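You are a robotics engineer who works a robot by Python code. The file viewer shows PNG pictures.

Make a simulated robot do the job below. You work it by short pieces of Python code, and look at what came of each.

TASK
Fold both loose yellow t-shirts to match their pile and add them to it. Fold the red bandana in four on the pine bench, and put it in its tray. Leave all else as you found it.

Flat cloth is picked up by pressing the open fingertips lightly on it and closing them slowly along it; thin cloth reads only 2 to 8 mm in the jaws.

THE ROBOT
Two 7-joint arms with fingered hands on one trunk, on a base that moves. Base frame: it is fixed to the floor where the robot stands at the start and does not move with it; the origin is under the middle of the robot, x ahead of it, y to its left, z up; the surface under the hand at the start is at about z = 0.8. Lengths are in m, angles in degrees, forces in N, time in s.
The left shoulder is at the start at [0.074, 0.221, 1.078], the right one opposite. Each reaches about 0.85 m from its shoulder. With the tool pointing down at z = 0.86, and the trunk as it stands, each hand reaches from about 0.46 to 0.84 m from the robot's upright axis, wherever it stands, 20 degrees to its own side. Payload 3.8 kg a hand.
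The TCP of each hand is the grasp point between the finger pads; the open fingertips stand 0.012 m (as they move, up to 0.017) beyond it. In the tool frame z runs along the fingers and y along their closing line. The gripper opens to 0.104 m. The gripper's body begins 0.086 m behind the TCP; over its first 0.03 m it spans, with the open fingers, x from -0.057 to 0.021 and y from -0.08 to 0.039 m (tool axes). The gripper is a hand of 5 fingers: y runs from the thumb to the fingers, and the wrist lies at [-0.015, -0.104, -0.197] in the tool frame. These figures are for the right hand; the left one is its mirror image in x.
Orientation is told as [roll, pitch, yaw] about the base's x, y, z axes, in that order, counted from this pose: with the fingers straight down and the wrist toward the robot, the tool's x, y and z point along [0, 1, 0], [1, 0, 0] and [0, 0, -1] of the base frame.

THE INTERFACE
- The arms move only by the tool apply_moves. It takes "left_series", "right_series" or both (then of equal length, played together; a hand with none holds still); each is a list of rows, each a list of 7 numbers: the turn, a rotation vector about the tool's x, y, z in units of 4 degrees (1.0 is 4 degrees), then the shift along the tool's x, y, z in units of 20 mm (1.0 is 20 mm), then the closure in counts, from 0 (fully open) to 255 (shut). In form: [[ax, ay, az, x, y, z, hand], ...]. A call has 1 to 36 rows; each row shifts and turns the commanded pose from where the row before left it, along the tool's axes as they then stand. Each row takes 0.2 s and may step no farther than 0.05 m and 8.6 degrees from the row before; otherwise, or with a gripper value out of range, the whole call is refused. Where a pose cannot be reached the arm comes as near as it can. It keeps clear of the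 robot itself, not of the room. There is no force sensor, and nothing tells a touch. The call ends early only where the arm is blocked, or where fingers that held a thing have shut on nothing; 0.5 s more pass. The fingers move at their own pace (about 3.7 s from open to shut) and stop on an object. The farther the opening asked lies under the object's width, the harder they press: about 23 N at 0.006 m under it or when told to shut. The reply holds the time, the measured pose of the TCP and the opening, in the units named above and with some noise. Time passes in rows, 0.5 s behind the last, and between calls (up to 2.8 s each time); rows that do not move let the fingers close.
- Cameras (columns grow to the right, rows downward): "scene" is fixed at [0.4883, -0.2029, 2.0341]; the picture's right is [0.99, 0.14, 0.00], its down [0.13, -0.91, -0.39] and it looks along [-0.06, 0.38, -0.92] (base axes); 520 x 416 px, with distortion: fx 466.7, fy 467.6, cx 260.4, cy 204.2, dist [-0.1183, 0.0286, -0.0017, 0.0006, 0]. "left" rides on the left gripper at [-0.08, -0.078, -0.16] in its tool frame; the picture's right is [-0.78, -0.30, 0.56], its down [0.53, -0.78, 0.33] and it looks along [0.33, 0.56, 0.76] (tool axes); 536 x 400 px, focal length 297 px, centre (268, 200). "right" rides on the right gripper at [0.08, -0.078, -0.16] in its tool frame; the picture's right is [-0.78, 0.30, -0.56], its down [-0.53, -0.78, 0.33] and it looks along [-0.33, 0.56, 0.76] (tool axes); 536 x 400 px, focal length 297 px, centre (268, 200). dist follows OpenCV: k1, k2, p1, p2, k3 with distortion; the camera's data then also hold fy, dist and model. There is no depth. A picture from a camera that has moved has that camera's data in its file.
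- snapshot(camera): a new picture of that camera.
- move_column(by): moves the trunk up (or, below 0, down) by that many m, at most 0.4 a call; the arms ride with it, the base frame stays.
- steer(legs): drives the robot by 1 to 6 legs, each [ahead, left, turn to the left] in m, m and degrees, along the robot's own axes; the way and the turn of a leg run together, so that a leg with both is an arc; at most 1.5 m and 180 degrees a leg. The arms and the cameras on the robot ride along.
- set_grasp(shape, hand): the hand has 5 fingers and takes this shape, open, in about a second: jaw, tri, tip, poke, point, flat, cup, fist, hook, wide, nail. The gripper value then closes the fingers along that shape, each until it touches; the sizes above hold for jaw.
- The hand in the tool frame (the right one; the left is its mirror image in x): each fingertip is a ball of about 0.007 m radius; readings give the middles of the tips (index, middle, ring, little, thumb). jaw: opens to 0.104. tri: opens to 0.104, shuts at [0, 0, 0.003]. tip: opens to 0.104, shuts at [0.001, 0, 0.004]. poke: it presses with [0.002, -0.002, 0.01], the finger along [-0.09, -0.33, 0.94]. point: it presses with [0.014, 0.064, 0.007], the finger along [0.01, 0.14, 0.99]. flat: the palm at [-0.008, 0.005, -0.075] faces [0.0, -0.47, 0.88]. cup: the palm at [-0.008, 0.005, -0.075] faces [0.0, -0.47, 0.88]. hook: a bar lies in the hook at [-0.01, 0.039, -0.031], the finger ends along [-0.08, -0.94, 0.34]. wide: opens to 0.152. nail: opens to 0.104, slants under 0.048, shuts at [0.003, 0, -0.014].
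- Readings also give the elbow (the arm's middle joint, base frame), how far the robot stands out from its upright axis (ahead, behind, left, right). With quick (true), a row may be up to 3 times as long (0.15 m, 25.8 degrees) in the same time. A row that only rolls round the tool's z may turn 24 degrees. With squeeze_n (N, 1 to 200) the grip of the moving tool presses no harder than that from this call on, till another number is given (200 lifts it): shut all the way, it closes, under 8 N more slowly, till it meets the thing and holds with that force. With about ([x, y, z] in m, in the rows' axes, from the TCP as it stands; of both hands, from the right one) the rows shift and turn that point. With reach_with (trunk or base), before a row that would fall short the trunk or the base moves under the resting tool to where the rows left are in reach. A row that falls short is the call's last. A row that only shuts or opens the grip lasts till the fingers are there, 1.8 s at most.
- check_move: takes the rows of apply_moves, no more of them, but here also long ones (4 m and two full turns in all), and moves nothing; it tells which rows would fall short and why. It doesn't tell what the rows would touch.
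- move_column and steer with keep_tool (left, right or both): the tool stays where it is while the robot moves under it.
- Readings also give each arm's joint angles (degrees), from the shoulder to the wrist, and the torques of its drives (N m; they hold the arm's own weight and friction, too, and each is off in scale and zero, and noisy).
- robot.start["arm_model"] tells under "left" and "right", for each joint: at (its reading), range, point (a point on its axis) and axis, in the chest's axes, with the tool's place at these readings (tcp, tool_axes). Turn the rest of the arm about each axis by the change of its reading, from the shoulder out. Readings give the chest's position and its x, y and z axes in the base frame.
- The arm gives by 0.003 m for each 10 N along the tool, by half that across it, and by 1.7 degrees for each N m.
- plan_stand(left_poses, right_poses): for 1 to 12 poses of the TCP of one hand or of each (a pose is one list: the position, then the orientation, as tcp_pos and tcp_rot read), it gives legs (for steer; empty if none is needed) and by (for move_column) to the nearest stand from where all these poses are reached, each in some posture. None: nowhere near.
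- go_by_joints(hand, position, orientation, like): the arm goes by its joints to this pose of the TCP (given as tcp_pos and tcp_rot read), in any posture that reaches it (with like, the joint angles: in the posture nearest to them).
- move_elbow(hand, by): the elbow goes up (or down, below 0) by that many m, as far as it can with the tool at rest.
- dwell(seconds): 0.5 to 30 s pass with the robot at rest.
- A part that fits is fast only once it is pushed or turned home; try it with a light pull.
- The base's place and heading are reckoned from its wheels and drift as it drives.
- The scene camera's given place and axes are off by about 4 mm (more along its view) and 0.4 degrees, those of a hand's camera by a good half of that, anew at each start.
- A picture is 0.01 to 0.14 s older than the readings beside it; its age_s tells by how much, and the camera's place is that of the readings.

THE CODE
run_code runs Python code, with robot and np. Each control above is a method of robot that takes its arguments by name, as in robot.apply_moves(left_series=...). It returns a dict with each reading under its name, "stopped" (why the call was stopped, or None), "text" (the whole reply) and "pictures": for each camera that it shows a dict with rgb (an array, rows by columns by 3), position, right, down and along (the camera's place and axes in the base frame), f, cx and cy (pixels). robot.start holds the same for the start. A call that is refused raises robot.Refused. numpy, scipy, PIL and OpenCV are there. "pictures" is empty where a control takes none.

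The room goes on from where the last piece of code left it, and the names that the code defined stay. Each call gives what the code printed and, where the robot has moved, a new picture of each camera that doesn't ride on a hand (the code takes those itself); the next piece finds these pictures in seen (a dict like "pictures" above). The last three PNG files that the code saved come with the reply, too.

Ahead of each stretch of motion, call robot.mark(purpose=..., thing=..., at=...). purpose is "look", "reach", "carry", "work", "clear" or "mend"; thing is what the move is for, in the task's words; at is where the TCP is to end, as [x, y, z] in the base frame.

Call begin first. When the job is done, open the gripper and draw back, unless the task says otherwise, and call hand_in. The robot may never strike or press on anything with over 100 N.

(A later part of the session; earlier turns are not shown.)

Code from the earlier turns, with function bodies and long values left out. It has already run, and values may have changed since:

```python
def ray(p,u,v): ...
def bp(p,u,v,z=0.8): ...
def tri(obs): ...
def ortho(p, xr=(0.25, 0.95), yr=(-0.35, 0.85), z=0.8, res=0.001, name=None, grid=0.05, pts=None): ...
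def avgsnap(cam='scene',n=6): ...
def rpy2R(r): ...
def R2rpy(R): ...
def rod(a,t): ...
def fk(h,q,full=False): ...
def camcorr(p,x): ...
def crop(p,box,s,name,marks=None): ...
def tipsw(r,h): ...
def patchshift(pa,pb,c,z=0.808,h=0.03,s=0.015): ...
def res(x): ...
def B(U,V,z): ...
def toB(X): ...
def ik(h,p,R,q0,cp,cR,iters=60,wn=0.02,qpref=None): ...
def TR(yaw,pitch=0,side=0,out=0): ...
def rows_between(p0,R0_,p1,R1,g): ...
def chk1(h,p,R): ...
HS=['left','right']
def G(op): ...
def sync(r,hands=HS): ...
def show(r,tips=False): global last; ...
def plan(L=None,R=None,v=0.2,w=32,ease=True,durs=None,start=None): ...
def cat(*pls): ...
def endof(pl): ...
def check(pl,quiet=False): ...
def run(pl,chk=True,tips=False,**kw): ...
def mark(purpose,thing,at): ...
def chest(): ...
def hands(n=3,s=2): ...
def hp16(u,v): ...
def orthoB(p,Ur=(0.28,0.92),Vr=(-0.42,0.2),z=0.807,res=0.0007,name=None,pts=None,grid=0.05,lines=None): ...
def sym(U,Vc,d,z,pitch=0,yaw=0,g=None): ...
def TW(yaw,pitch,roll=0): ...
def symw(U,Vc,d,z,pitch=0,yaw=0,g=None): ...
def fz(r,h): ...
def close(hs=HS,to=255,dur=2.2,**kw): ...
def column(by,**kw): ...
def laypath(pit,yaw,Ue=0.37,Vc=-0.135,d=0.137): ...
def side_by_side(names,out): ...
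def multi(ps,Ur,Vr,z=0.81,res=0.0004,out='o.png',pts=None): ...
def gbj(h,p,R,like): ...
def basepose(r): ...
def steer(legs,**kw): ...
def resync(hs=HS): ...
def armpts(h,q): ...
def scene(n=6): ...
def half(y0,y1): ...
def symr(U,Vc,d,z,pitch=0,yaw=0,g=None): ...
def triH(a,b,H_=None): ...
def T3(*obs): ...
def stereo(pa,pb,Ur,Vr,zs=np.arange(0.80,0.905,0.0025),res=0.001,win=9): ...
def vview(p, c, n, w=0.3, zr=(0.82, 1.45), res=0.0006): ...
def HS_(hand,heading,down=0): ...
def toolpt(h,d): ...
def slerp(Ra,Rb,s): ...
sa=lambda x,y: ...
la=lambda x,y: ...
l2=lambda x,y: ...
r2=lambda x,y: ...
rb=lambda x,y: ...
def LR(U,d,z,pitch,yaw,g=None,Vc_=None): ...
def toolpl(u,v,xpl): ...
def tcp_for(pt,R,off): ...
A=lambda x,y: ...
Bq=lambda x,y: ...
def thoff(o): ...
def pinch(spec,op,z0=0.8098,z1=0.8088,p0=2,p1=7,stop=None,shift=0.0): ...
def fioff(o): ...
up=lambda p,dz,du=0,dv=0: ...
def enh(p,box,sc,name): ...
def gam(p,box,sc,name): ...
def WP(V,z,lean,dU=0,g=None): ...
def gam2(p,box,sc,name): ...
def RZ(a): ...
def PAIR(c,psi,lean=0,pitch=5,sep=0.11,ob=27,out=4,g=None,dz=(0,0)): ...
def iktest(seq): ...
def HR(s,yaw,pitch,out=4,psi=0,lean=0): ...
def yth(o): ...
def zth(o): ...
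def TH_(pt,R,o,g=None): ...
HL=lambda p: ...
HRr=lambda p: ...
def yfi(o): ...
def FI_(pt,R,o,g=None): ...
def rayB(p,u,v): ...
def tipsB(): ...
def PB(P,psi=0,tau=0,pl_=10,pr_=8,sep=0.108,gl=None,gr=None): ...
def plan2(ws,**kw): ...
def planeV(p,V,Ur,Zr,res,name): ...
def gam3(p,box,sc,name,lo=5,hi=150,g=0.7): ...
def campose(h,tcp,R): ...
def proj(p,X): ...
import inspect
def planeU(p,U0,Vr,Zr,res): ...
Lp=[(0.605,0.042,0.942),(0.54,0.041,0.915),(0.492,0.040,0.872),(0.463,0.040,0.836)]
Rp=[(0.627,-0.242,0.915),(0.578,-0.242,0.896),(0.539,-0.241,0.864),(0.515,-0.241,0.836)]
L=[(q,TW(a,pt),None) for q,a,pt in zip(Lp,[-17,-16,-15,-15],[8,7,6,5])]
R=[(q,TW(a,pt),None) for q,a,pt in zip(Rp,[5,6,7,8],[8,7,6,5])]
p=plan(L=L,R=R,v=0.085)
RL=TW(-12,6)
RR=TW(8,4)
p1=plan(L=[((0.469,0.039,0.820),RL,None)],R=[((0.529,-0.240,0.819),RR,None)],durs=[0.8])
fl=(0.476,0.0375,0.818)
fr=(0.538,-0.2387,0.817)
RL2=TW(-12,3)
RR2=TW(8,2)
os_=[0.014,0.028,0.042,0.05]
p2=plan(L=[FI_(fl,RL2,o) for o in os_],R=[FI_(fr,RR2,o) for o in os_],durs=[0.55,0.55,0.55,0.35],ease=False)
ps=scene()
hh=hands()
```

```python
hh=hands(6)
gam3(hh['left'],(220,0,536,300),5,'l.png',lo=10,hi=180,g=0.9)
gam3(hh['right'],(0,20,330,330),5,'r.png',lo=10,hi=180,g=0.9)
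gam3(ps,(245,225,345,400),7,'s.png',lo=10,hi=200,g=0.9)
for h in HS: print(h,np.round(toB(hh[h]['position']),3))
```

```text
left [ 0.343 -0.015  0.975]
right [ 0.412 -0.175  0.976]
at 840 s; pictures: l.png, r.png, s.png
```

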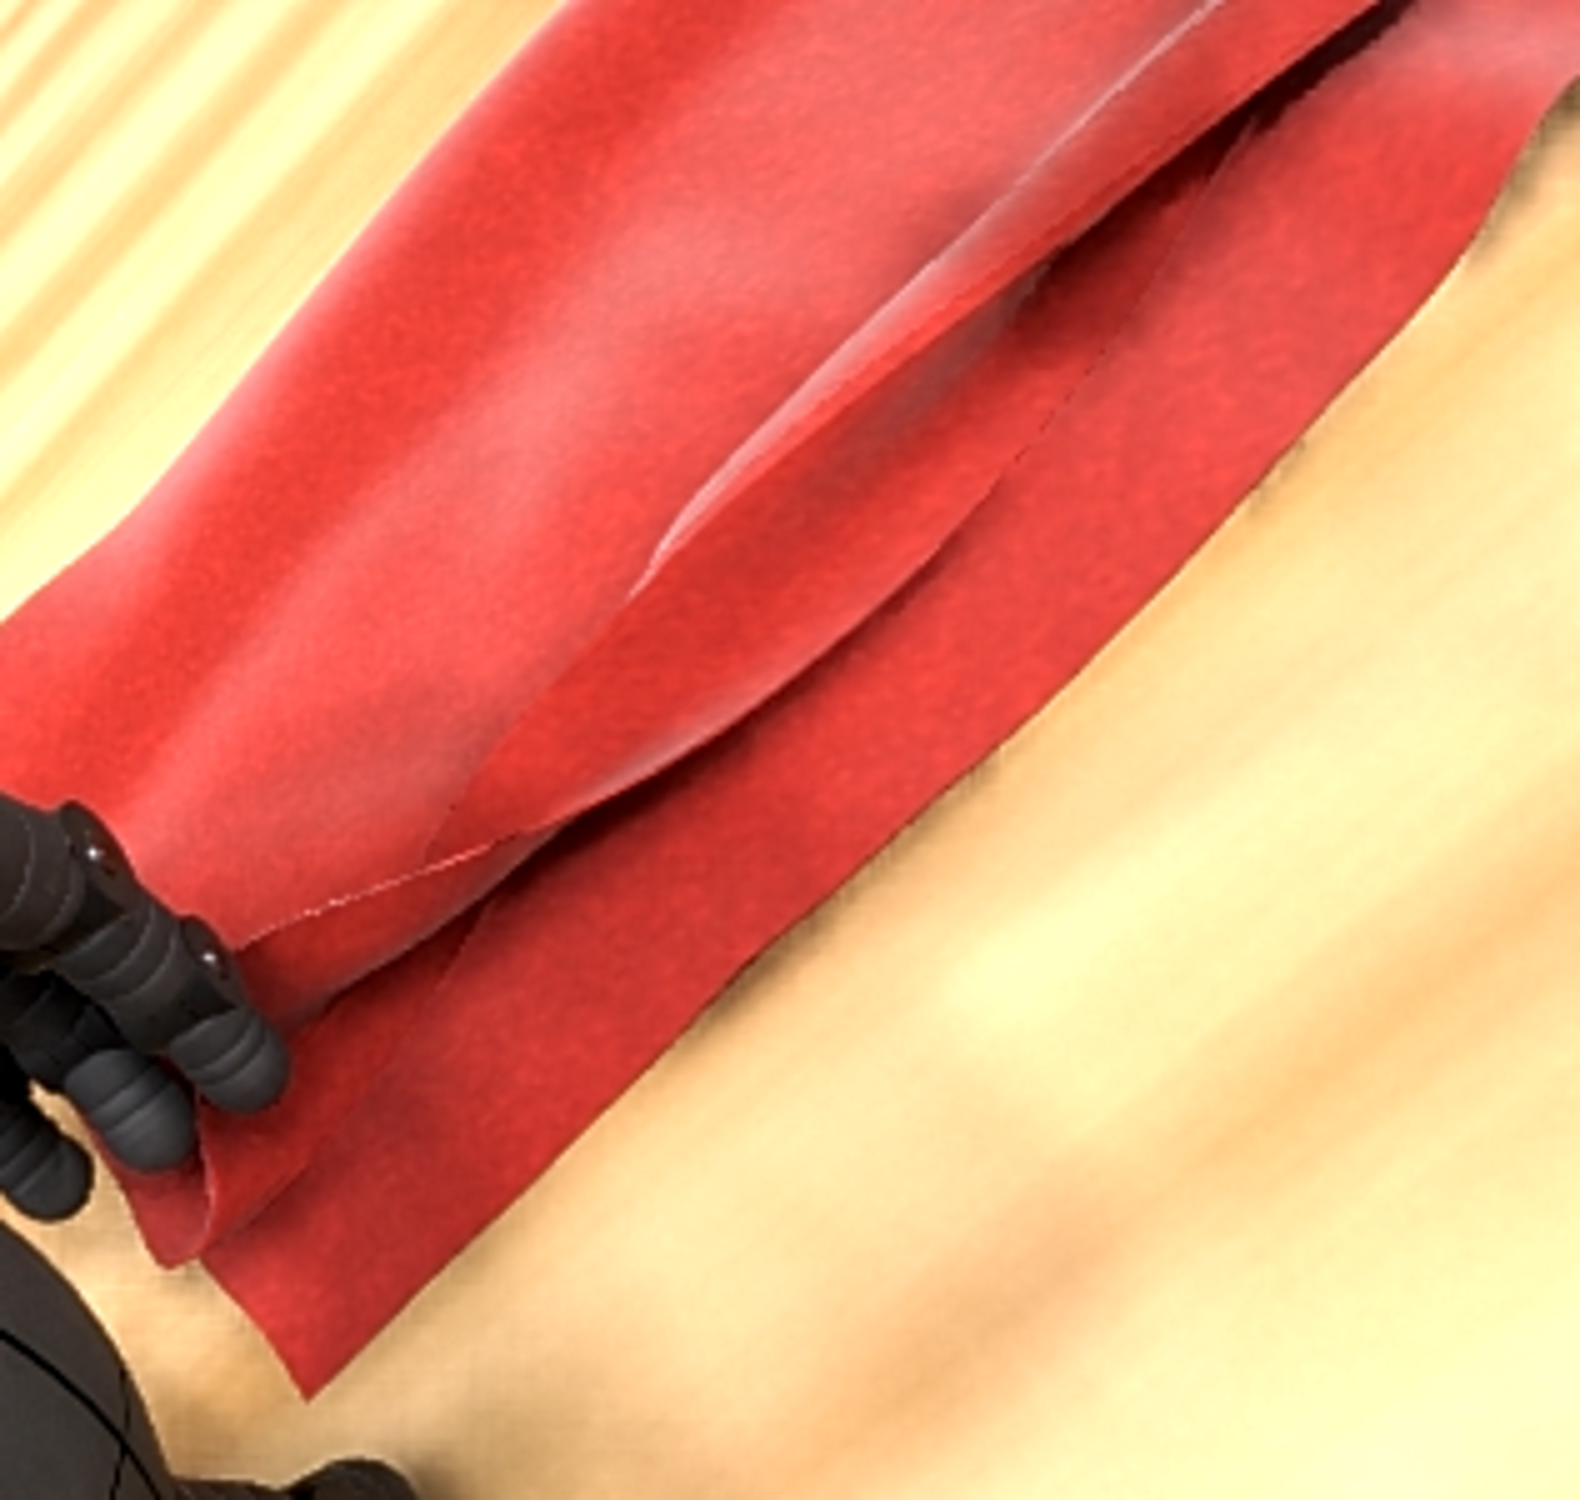

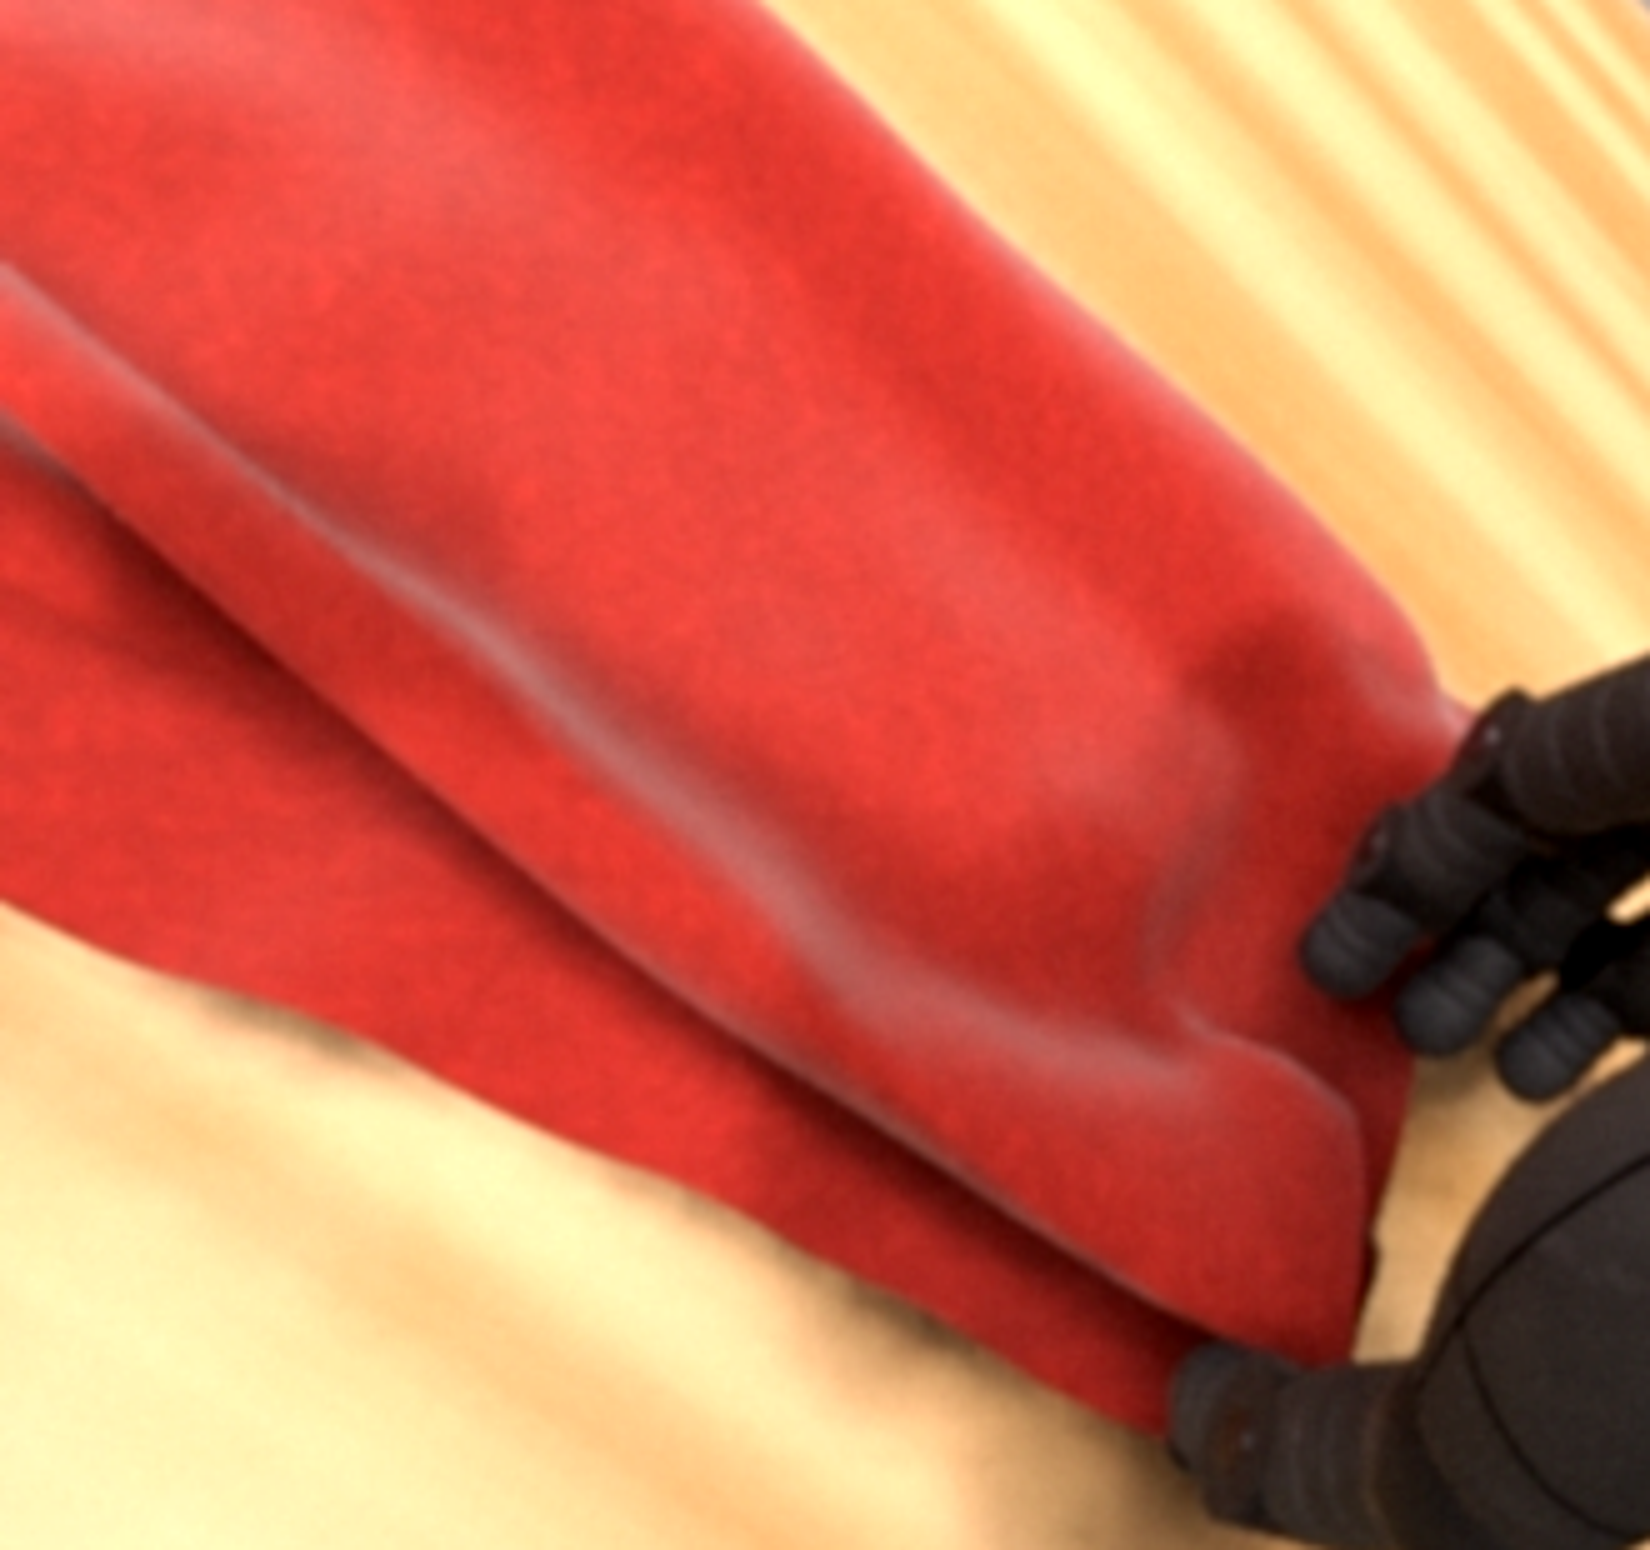

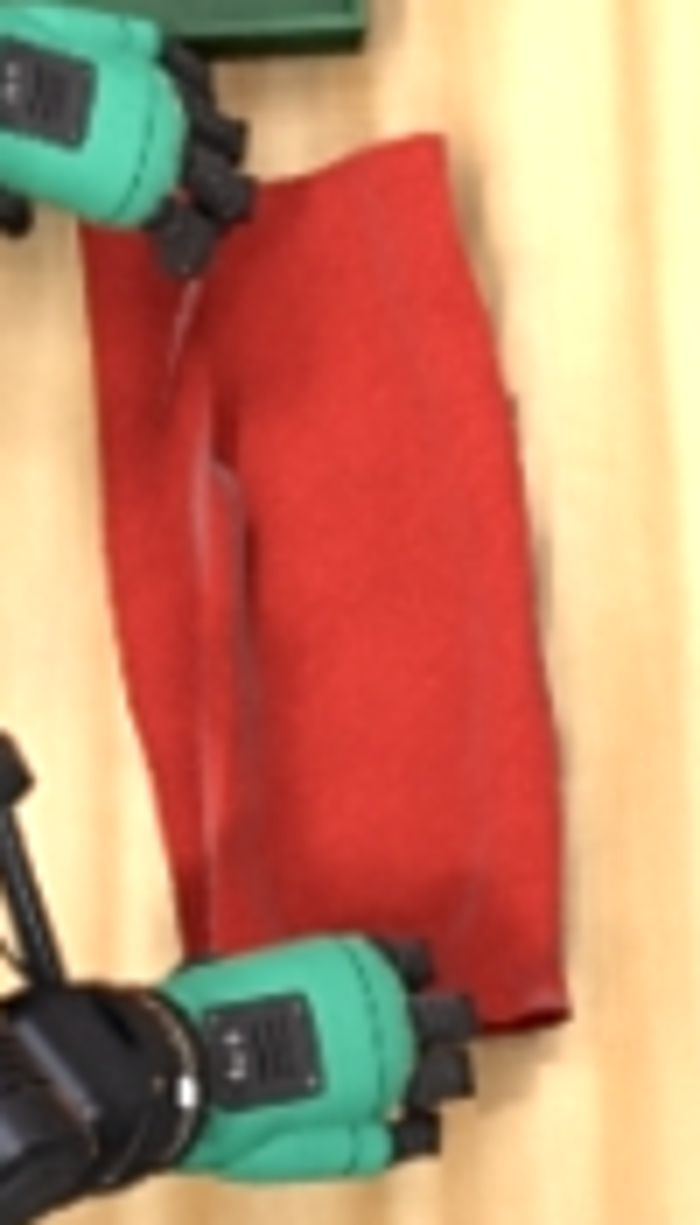

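```python
def onz(p,u,v,z):
    o,d=rayB(p,u-.5,v-.5); return np.round(o+d*(z-o[2])/d[2],4)
pr=hh['right']; pl=hh['left']
for nm,(x,y),z in [('notch',(1376,1240),0.806),('overhang near R',(1300,1370),0.814),('overhang mid',(760,1050),0.814),('wave top',(1350,1110),0.82),('edge at fingers',(1412,1080),0.806),('bottom edge',(1165,1440),0.804)]:
    print(nm,onz(pr,x/5,20+y/5,z))
for nm,(x,y),z in [('BL',(308,1400),0.804),('belly L',(175,1268),0.81),('edge mid',(930,552),0.807),('edge mid2',(1100,355),0.807),('edge hide',(1250,120),0.807),('ruck tip',(640,590),0.815),('edge at idx',(240,945),0.83)]:
    print(nm,onz(pl,220+x/5,y/5,z))
gam3(pr,(225,200,305,310),12,'r.png',lo=5,hi=130,g=0.8)
```

```text
notch [ 0.5127 -0.2607  0.806 ]
overhang near R [ 0.4865 -0.2543  0.814 ]
overhang mid [ 0.4786 -0.1788  0.814 ]
wave top [ 0.5175 -0.2424  0.82  ]
edge at fingers [ 0.5383 -0.2554  0.806 ]
bottom edge [ 0.4731 -0.2462  0.804 ]
BL [0.4381 0.057  0.804 ]
belly L [0.465  0.0624 0.81  ]
edge mid [ 0.4675 -0.0773  0.807 ]
edge mid2 [ 0.4717 -0.1082  0.807 ]
edge hide [ 0.4822 -0.1418  0.807 ]
ruck tip [ 0.4911 -0.0506  0.815 ]
edge at idx [0.4826 0.0216 0.83  ]
at 840 s; pictures: r.png
```

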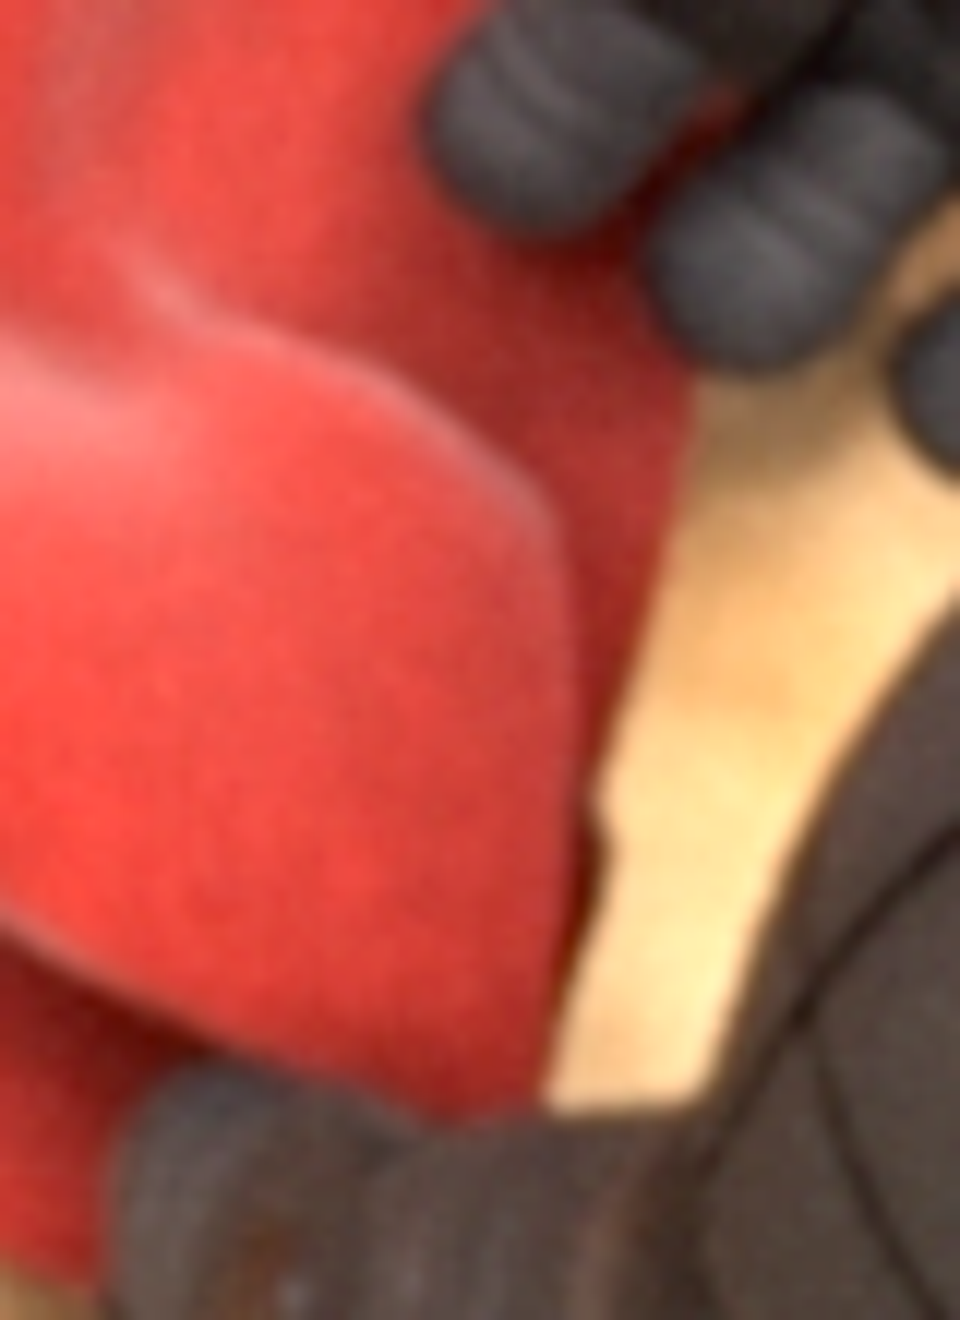

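```python
mark('mend','red bandana',(0.405,0.048,0.828))
Ls=[FI_((0.462,0.0385,0.820),TW(-12,3),0.046),FI_((0.447,0.040,0.821),TW(-12,3),0.042),FI_((0.434,0.042,0.824),TW(-12,3),0.038)]
Rs=[FI_((0.538,-0.2387,0.817),TW(8,-7),0.046),FI_((0.538,-0.2387,0.817),TW(8,-8),0.034),FI_((0.538,-0.2387,0.8165),TW(8,-1),0.029)]
p=plan(L=Ls,R=Rs,durs=[0.5,0.55,0.5])
r=run(p,tips=True); tipsB()
ps=scene(); hh=hands(6)
gam3(hh['left'],(180,0,536,300),4,'l.png',lo=10,hi=180,g=0.9)
gam3(hh['right'],(0,20,330,330),4,'r.png',lo=10,hi=180,g=0.9)
```

```text
t 842.0 stopped None chest [-0.0056, 0.0665, 1.0864] base [-0.0384, 0.0624, 10.9]
  left B [0.4084 0.049  0.8267] err mm [0.7 1.4 0.1] deg [-0.2  0.3  0.4] gap 0.0367 q [82.5, 31.5, -83.9, 127.6, 33.5, -90.2, 79.2] tq [12.15, -0.1, 7.22, 2.23, -0.67, 0.03, 0.16]
     tips [[-0.0066, 0.0266, 0.0045], [0.0107, 0.0259, 0.0041], [0.0275, 0.0269, 0.0012], [0.0425, 0.0293, -0.0112], [-0.0004, -0.0267, 0.0038]]
  right B [ 0.5159 -0.2414  0.8205] err mm [-0.8  0.3 -0.4] deg [0.1 0.  0.1] gap 0.0304 q [73.3, 76.8, -67.1, 112.7, 62.9, -55.7, 33.2] tq [9.97, 4.02, 6.11, 2.45, -0.44, 0.78, 0.04]
     tips [[0.0055, 0.0218, 0.0044], [-0.0106, 0.0216, 0.0035], [-0.0281, 0.0211, 0.0002], [-0.0419, 0.0231, -0.0118], [0.0, -0.0221, 0.0026]]
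left [[0.4332, 0.0368, 0.8237], [0.4362, 0.0539, 0.8241], [0.4406, 0.0701, 0.8271], [0.4455, 0.0843, 0.8397], [0.3825, 0.0543, 0.8214]]
right [[0.5367, -0.2329, 0.8157], [0.5387, -0.2489, 0.8166], [0.5407, -0.2663, 0.8199], [0.5448, -0.2796, 0.8319], [0.494, -0.2444, 0.8183]]
at 842 s; pictures: scene, hands.png, l.png, r.png
```

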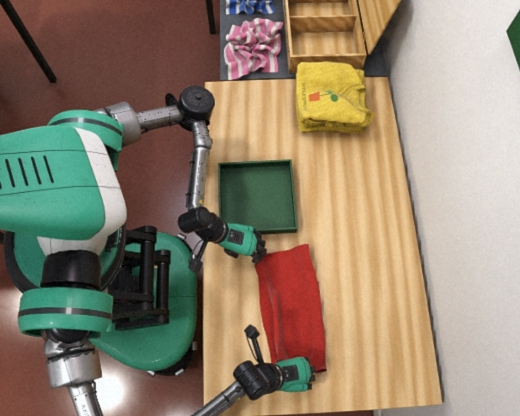

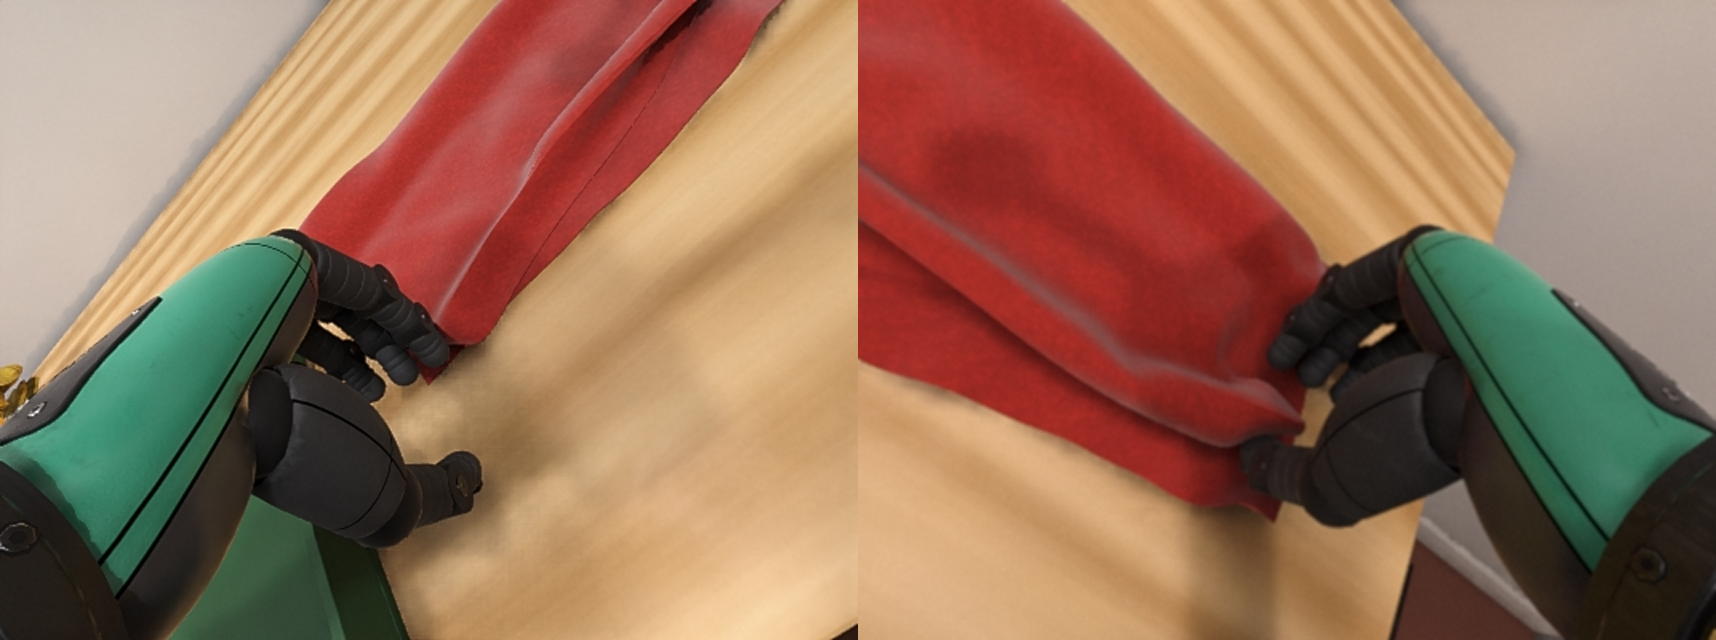

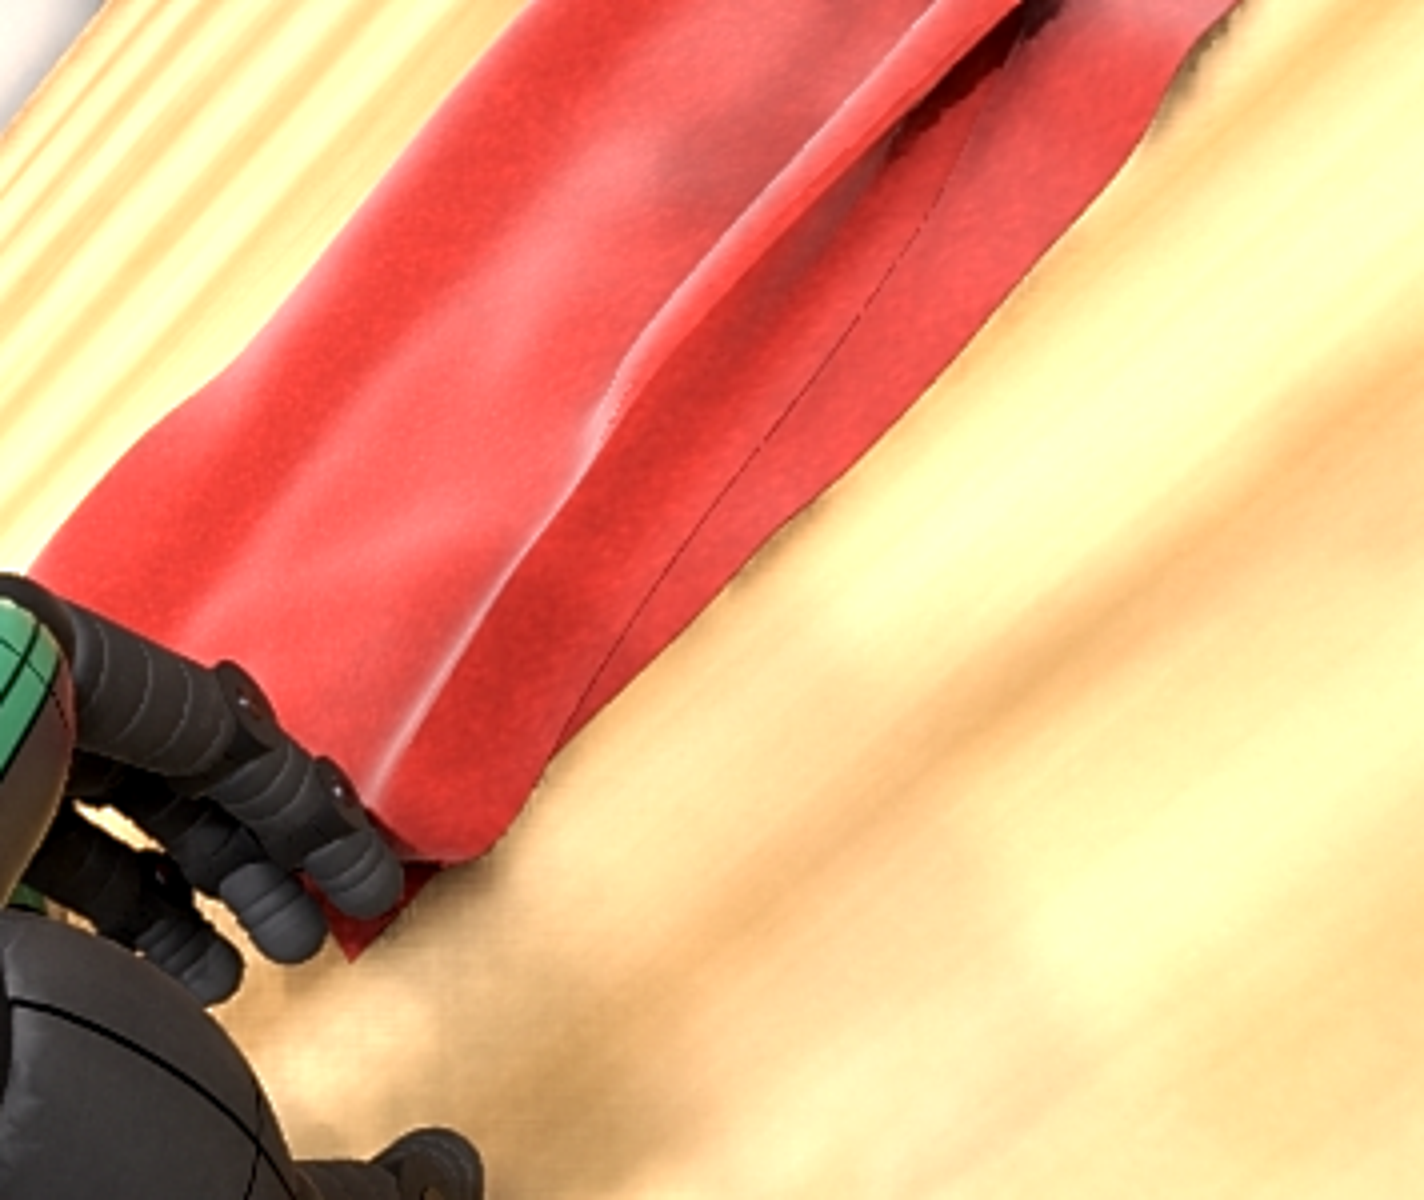

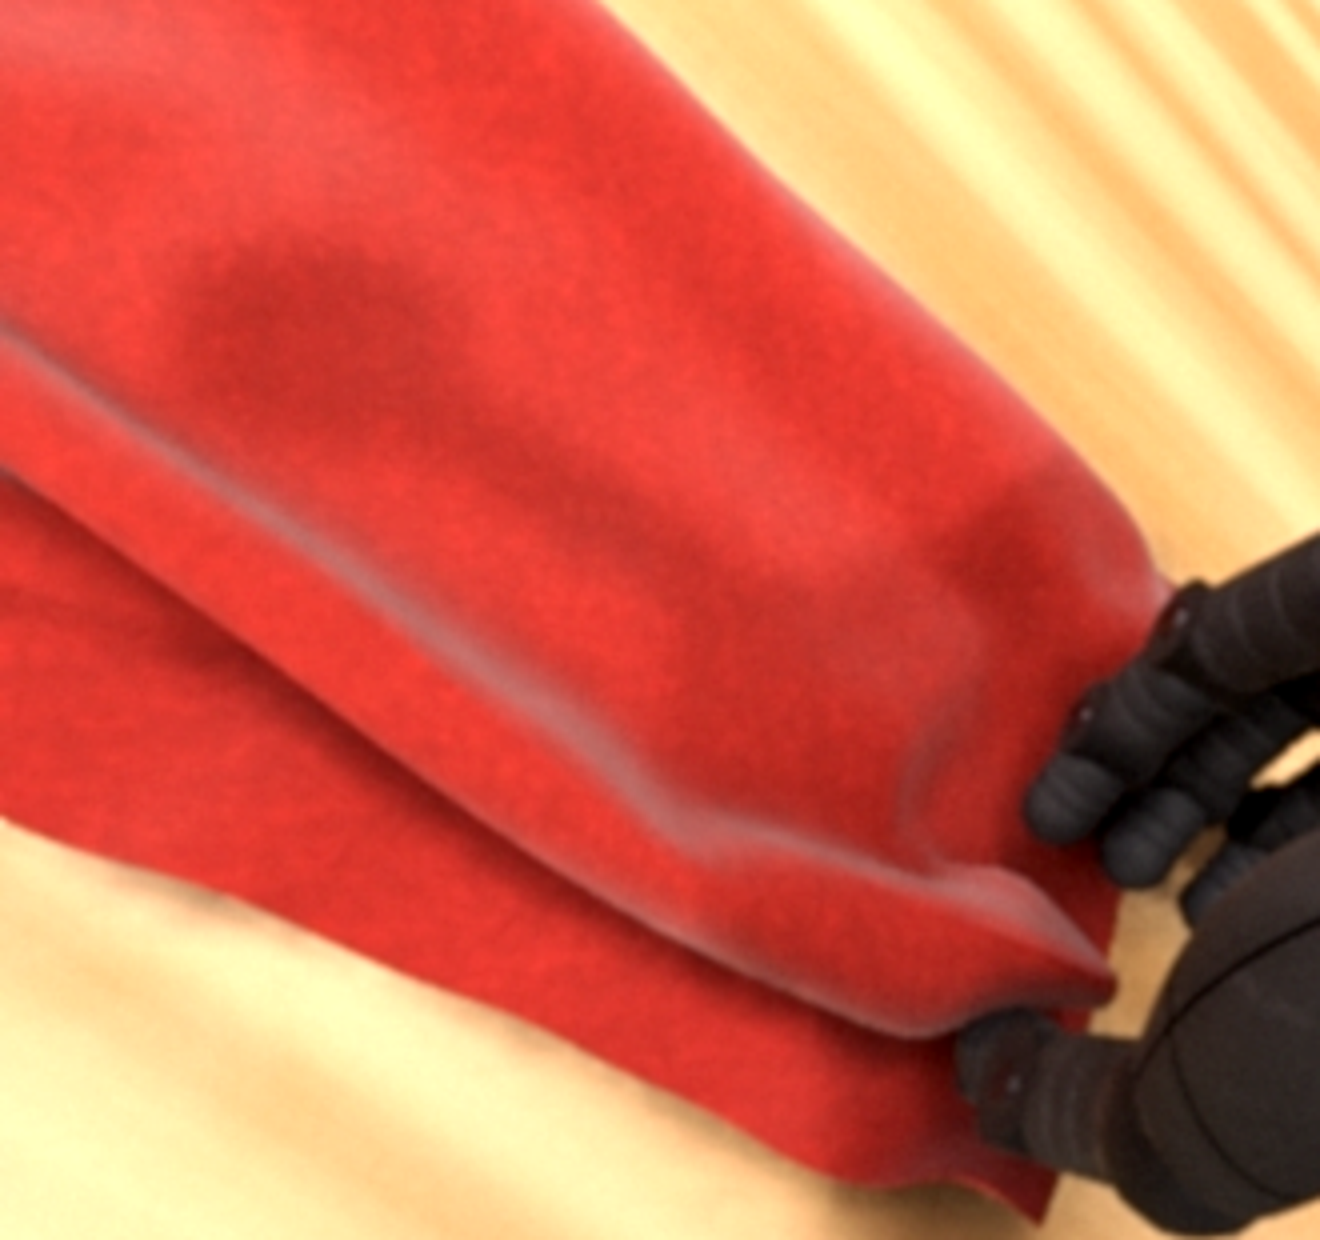

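```python
mark('mend','red bandana',(0.527,-0.24,0.852))
Ls=[FI_((0.428,0.047,0.834),TW(-14,3),0.038),FI_((0.428,0.050,0.850),TW(-18,3),0.038),FI_((0.435,0.048,0.868),TW(-24,3),0.038)]
Rs=[FI_((0.538,-0.2387,0.8185),TW(8,-1),0.018),FI_((0.538,-0.2387,0.820),TW(8,1),0.006),FI_((0.538,-0.2387,0.820),TW(8,2),0.004,255)]
p=plan(L=Ls,R=Rs,durs=[0.5,0.5,0.5])
r=run(p,tips=True,squeeze_n=9)
p=plan(R=[((0.522,-0.241,0.85),TW(8,0),255)],durs=[0.8])
r=run(p,tips=True); tipsB()
ps=scene(); hh=hands(6)
gam3(hh['left'],(180,0,536,330),4,'l.png',lo=10,hi=180,g=0.9)
gam3(hh['right'],(0,20,330,350),4,'r.png',lo=10,hi=180,g=0.9)
```

```text
t 844.5 stopped None chest [-0.0056, 0.0666, 1.0864] base [-0.0384, 0.0624, 10.9]
  left B [0.4112 0.0602 0.8713] err mm [0.7 1.3 0.7] deg [-0.   0.2  0.3] gap 0.0376 q [85.8, 37.9, -77.5, 130.5, 44.4, -83.0, 65.0] tq [11.66, 0.24, 6.85, 1.68, -0.76, 0.27, 0.23]
     tips [[-0.0066, 0.0266, 0.0045], [0.0107, 0.0259, 0.0041], [0.0275, 0.0269, 0.0012], [0.0425, 0.0293, -0.0112], [-0.0004, -0.0267, 0.0038]]
  right B [ 0.5282 -0.2396  0.8236] err mm [-0.2  0.4 -0.1] deg [ 0.1 -0.1  0.1] gap 0.0 q [72.8, 76.3, -66.7, 112.1, 60.6, -53.0, 34.2] tq [10.47, 3.92, 6.03, 2.15, -0.4, 0.67, 0.0]
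     tips [[0.0071, 0.0057, 0.0048], [-0.011, 0.0035, 0.0056], [-0.0274, 0.0, 0.0013], [-0.0435, 0.0017, -0.0114], [-0.0008, -0.0091, 0.0053]]
t 846.6 stopped None chest [-0.0055, 0.0666, 1.0864] base [-0.0384, 0.0624, 10.9]
  left B [0.4111 0.0601 0.8711] err mm [0.6 1.2 0.5] deg [-0.1  0.2  0.3] gap 0.0376 q [85.8, 37.9, -77.6, 130.5, 44.3, -83.0, 65.1] tq [11.8, -0.03, 6.9, 1.54, -0.67, 0.31, 0.16]
     tips [[-0.0066, 0.0266, 0.0045], [0.0107, 0.0259, 0.0041], [0.0275, 0.0269, 0.0012], [0.0425, 0.0293, -0.0112], [-0.0004, -0.0267, 0.0038]]
  right B [ 0.522  -0.2408  0.8493] err mm [ 0.   0.2 -0.7] deg [-0.2  0.2  0.1] gap 0.0 q [75.0, 76.9, -64.6, 112.9, 65.1, -57.9, 32.0] tq [10.3, 3.79, 6.37, 2.04, -0.34, 0.69, 0.05]
     tips [[0.0075, 0.0037, 0.0038], [-0.0104, 0.0035, 0.0062], [-0.0274, 0.0, 0.0013], [-0.0435, 0.0017, -0.0114], [-0.0011, -0.0098, 0.0046]]
left [[0.4328, 0.0431, 0.868], [0.4392, 0.0592, 0.8684], [0.4469, 0.0741, 0.8715], [0.4546, 0.0871, 0.884], [0.3868, 0.0706, 0.8659]]
right [[0.5247, -0.2328, 0.8455], [0.5269, -0.2506, 0.8431], [0.5258, -0.2679, 0.8479], [0.5297, -0.2837, 0.8606], [0.5125, -0.2432, 0.8447]]
at 847 s; pictures: scene, hands.png, l.png, r.png
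```

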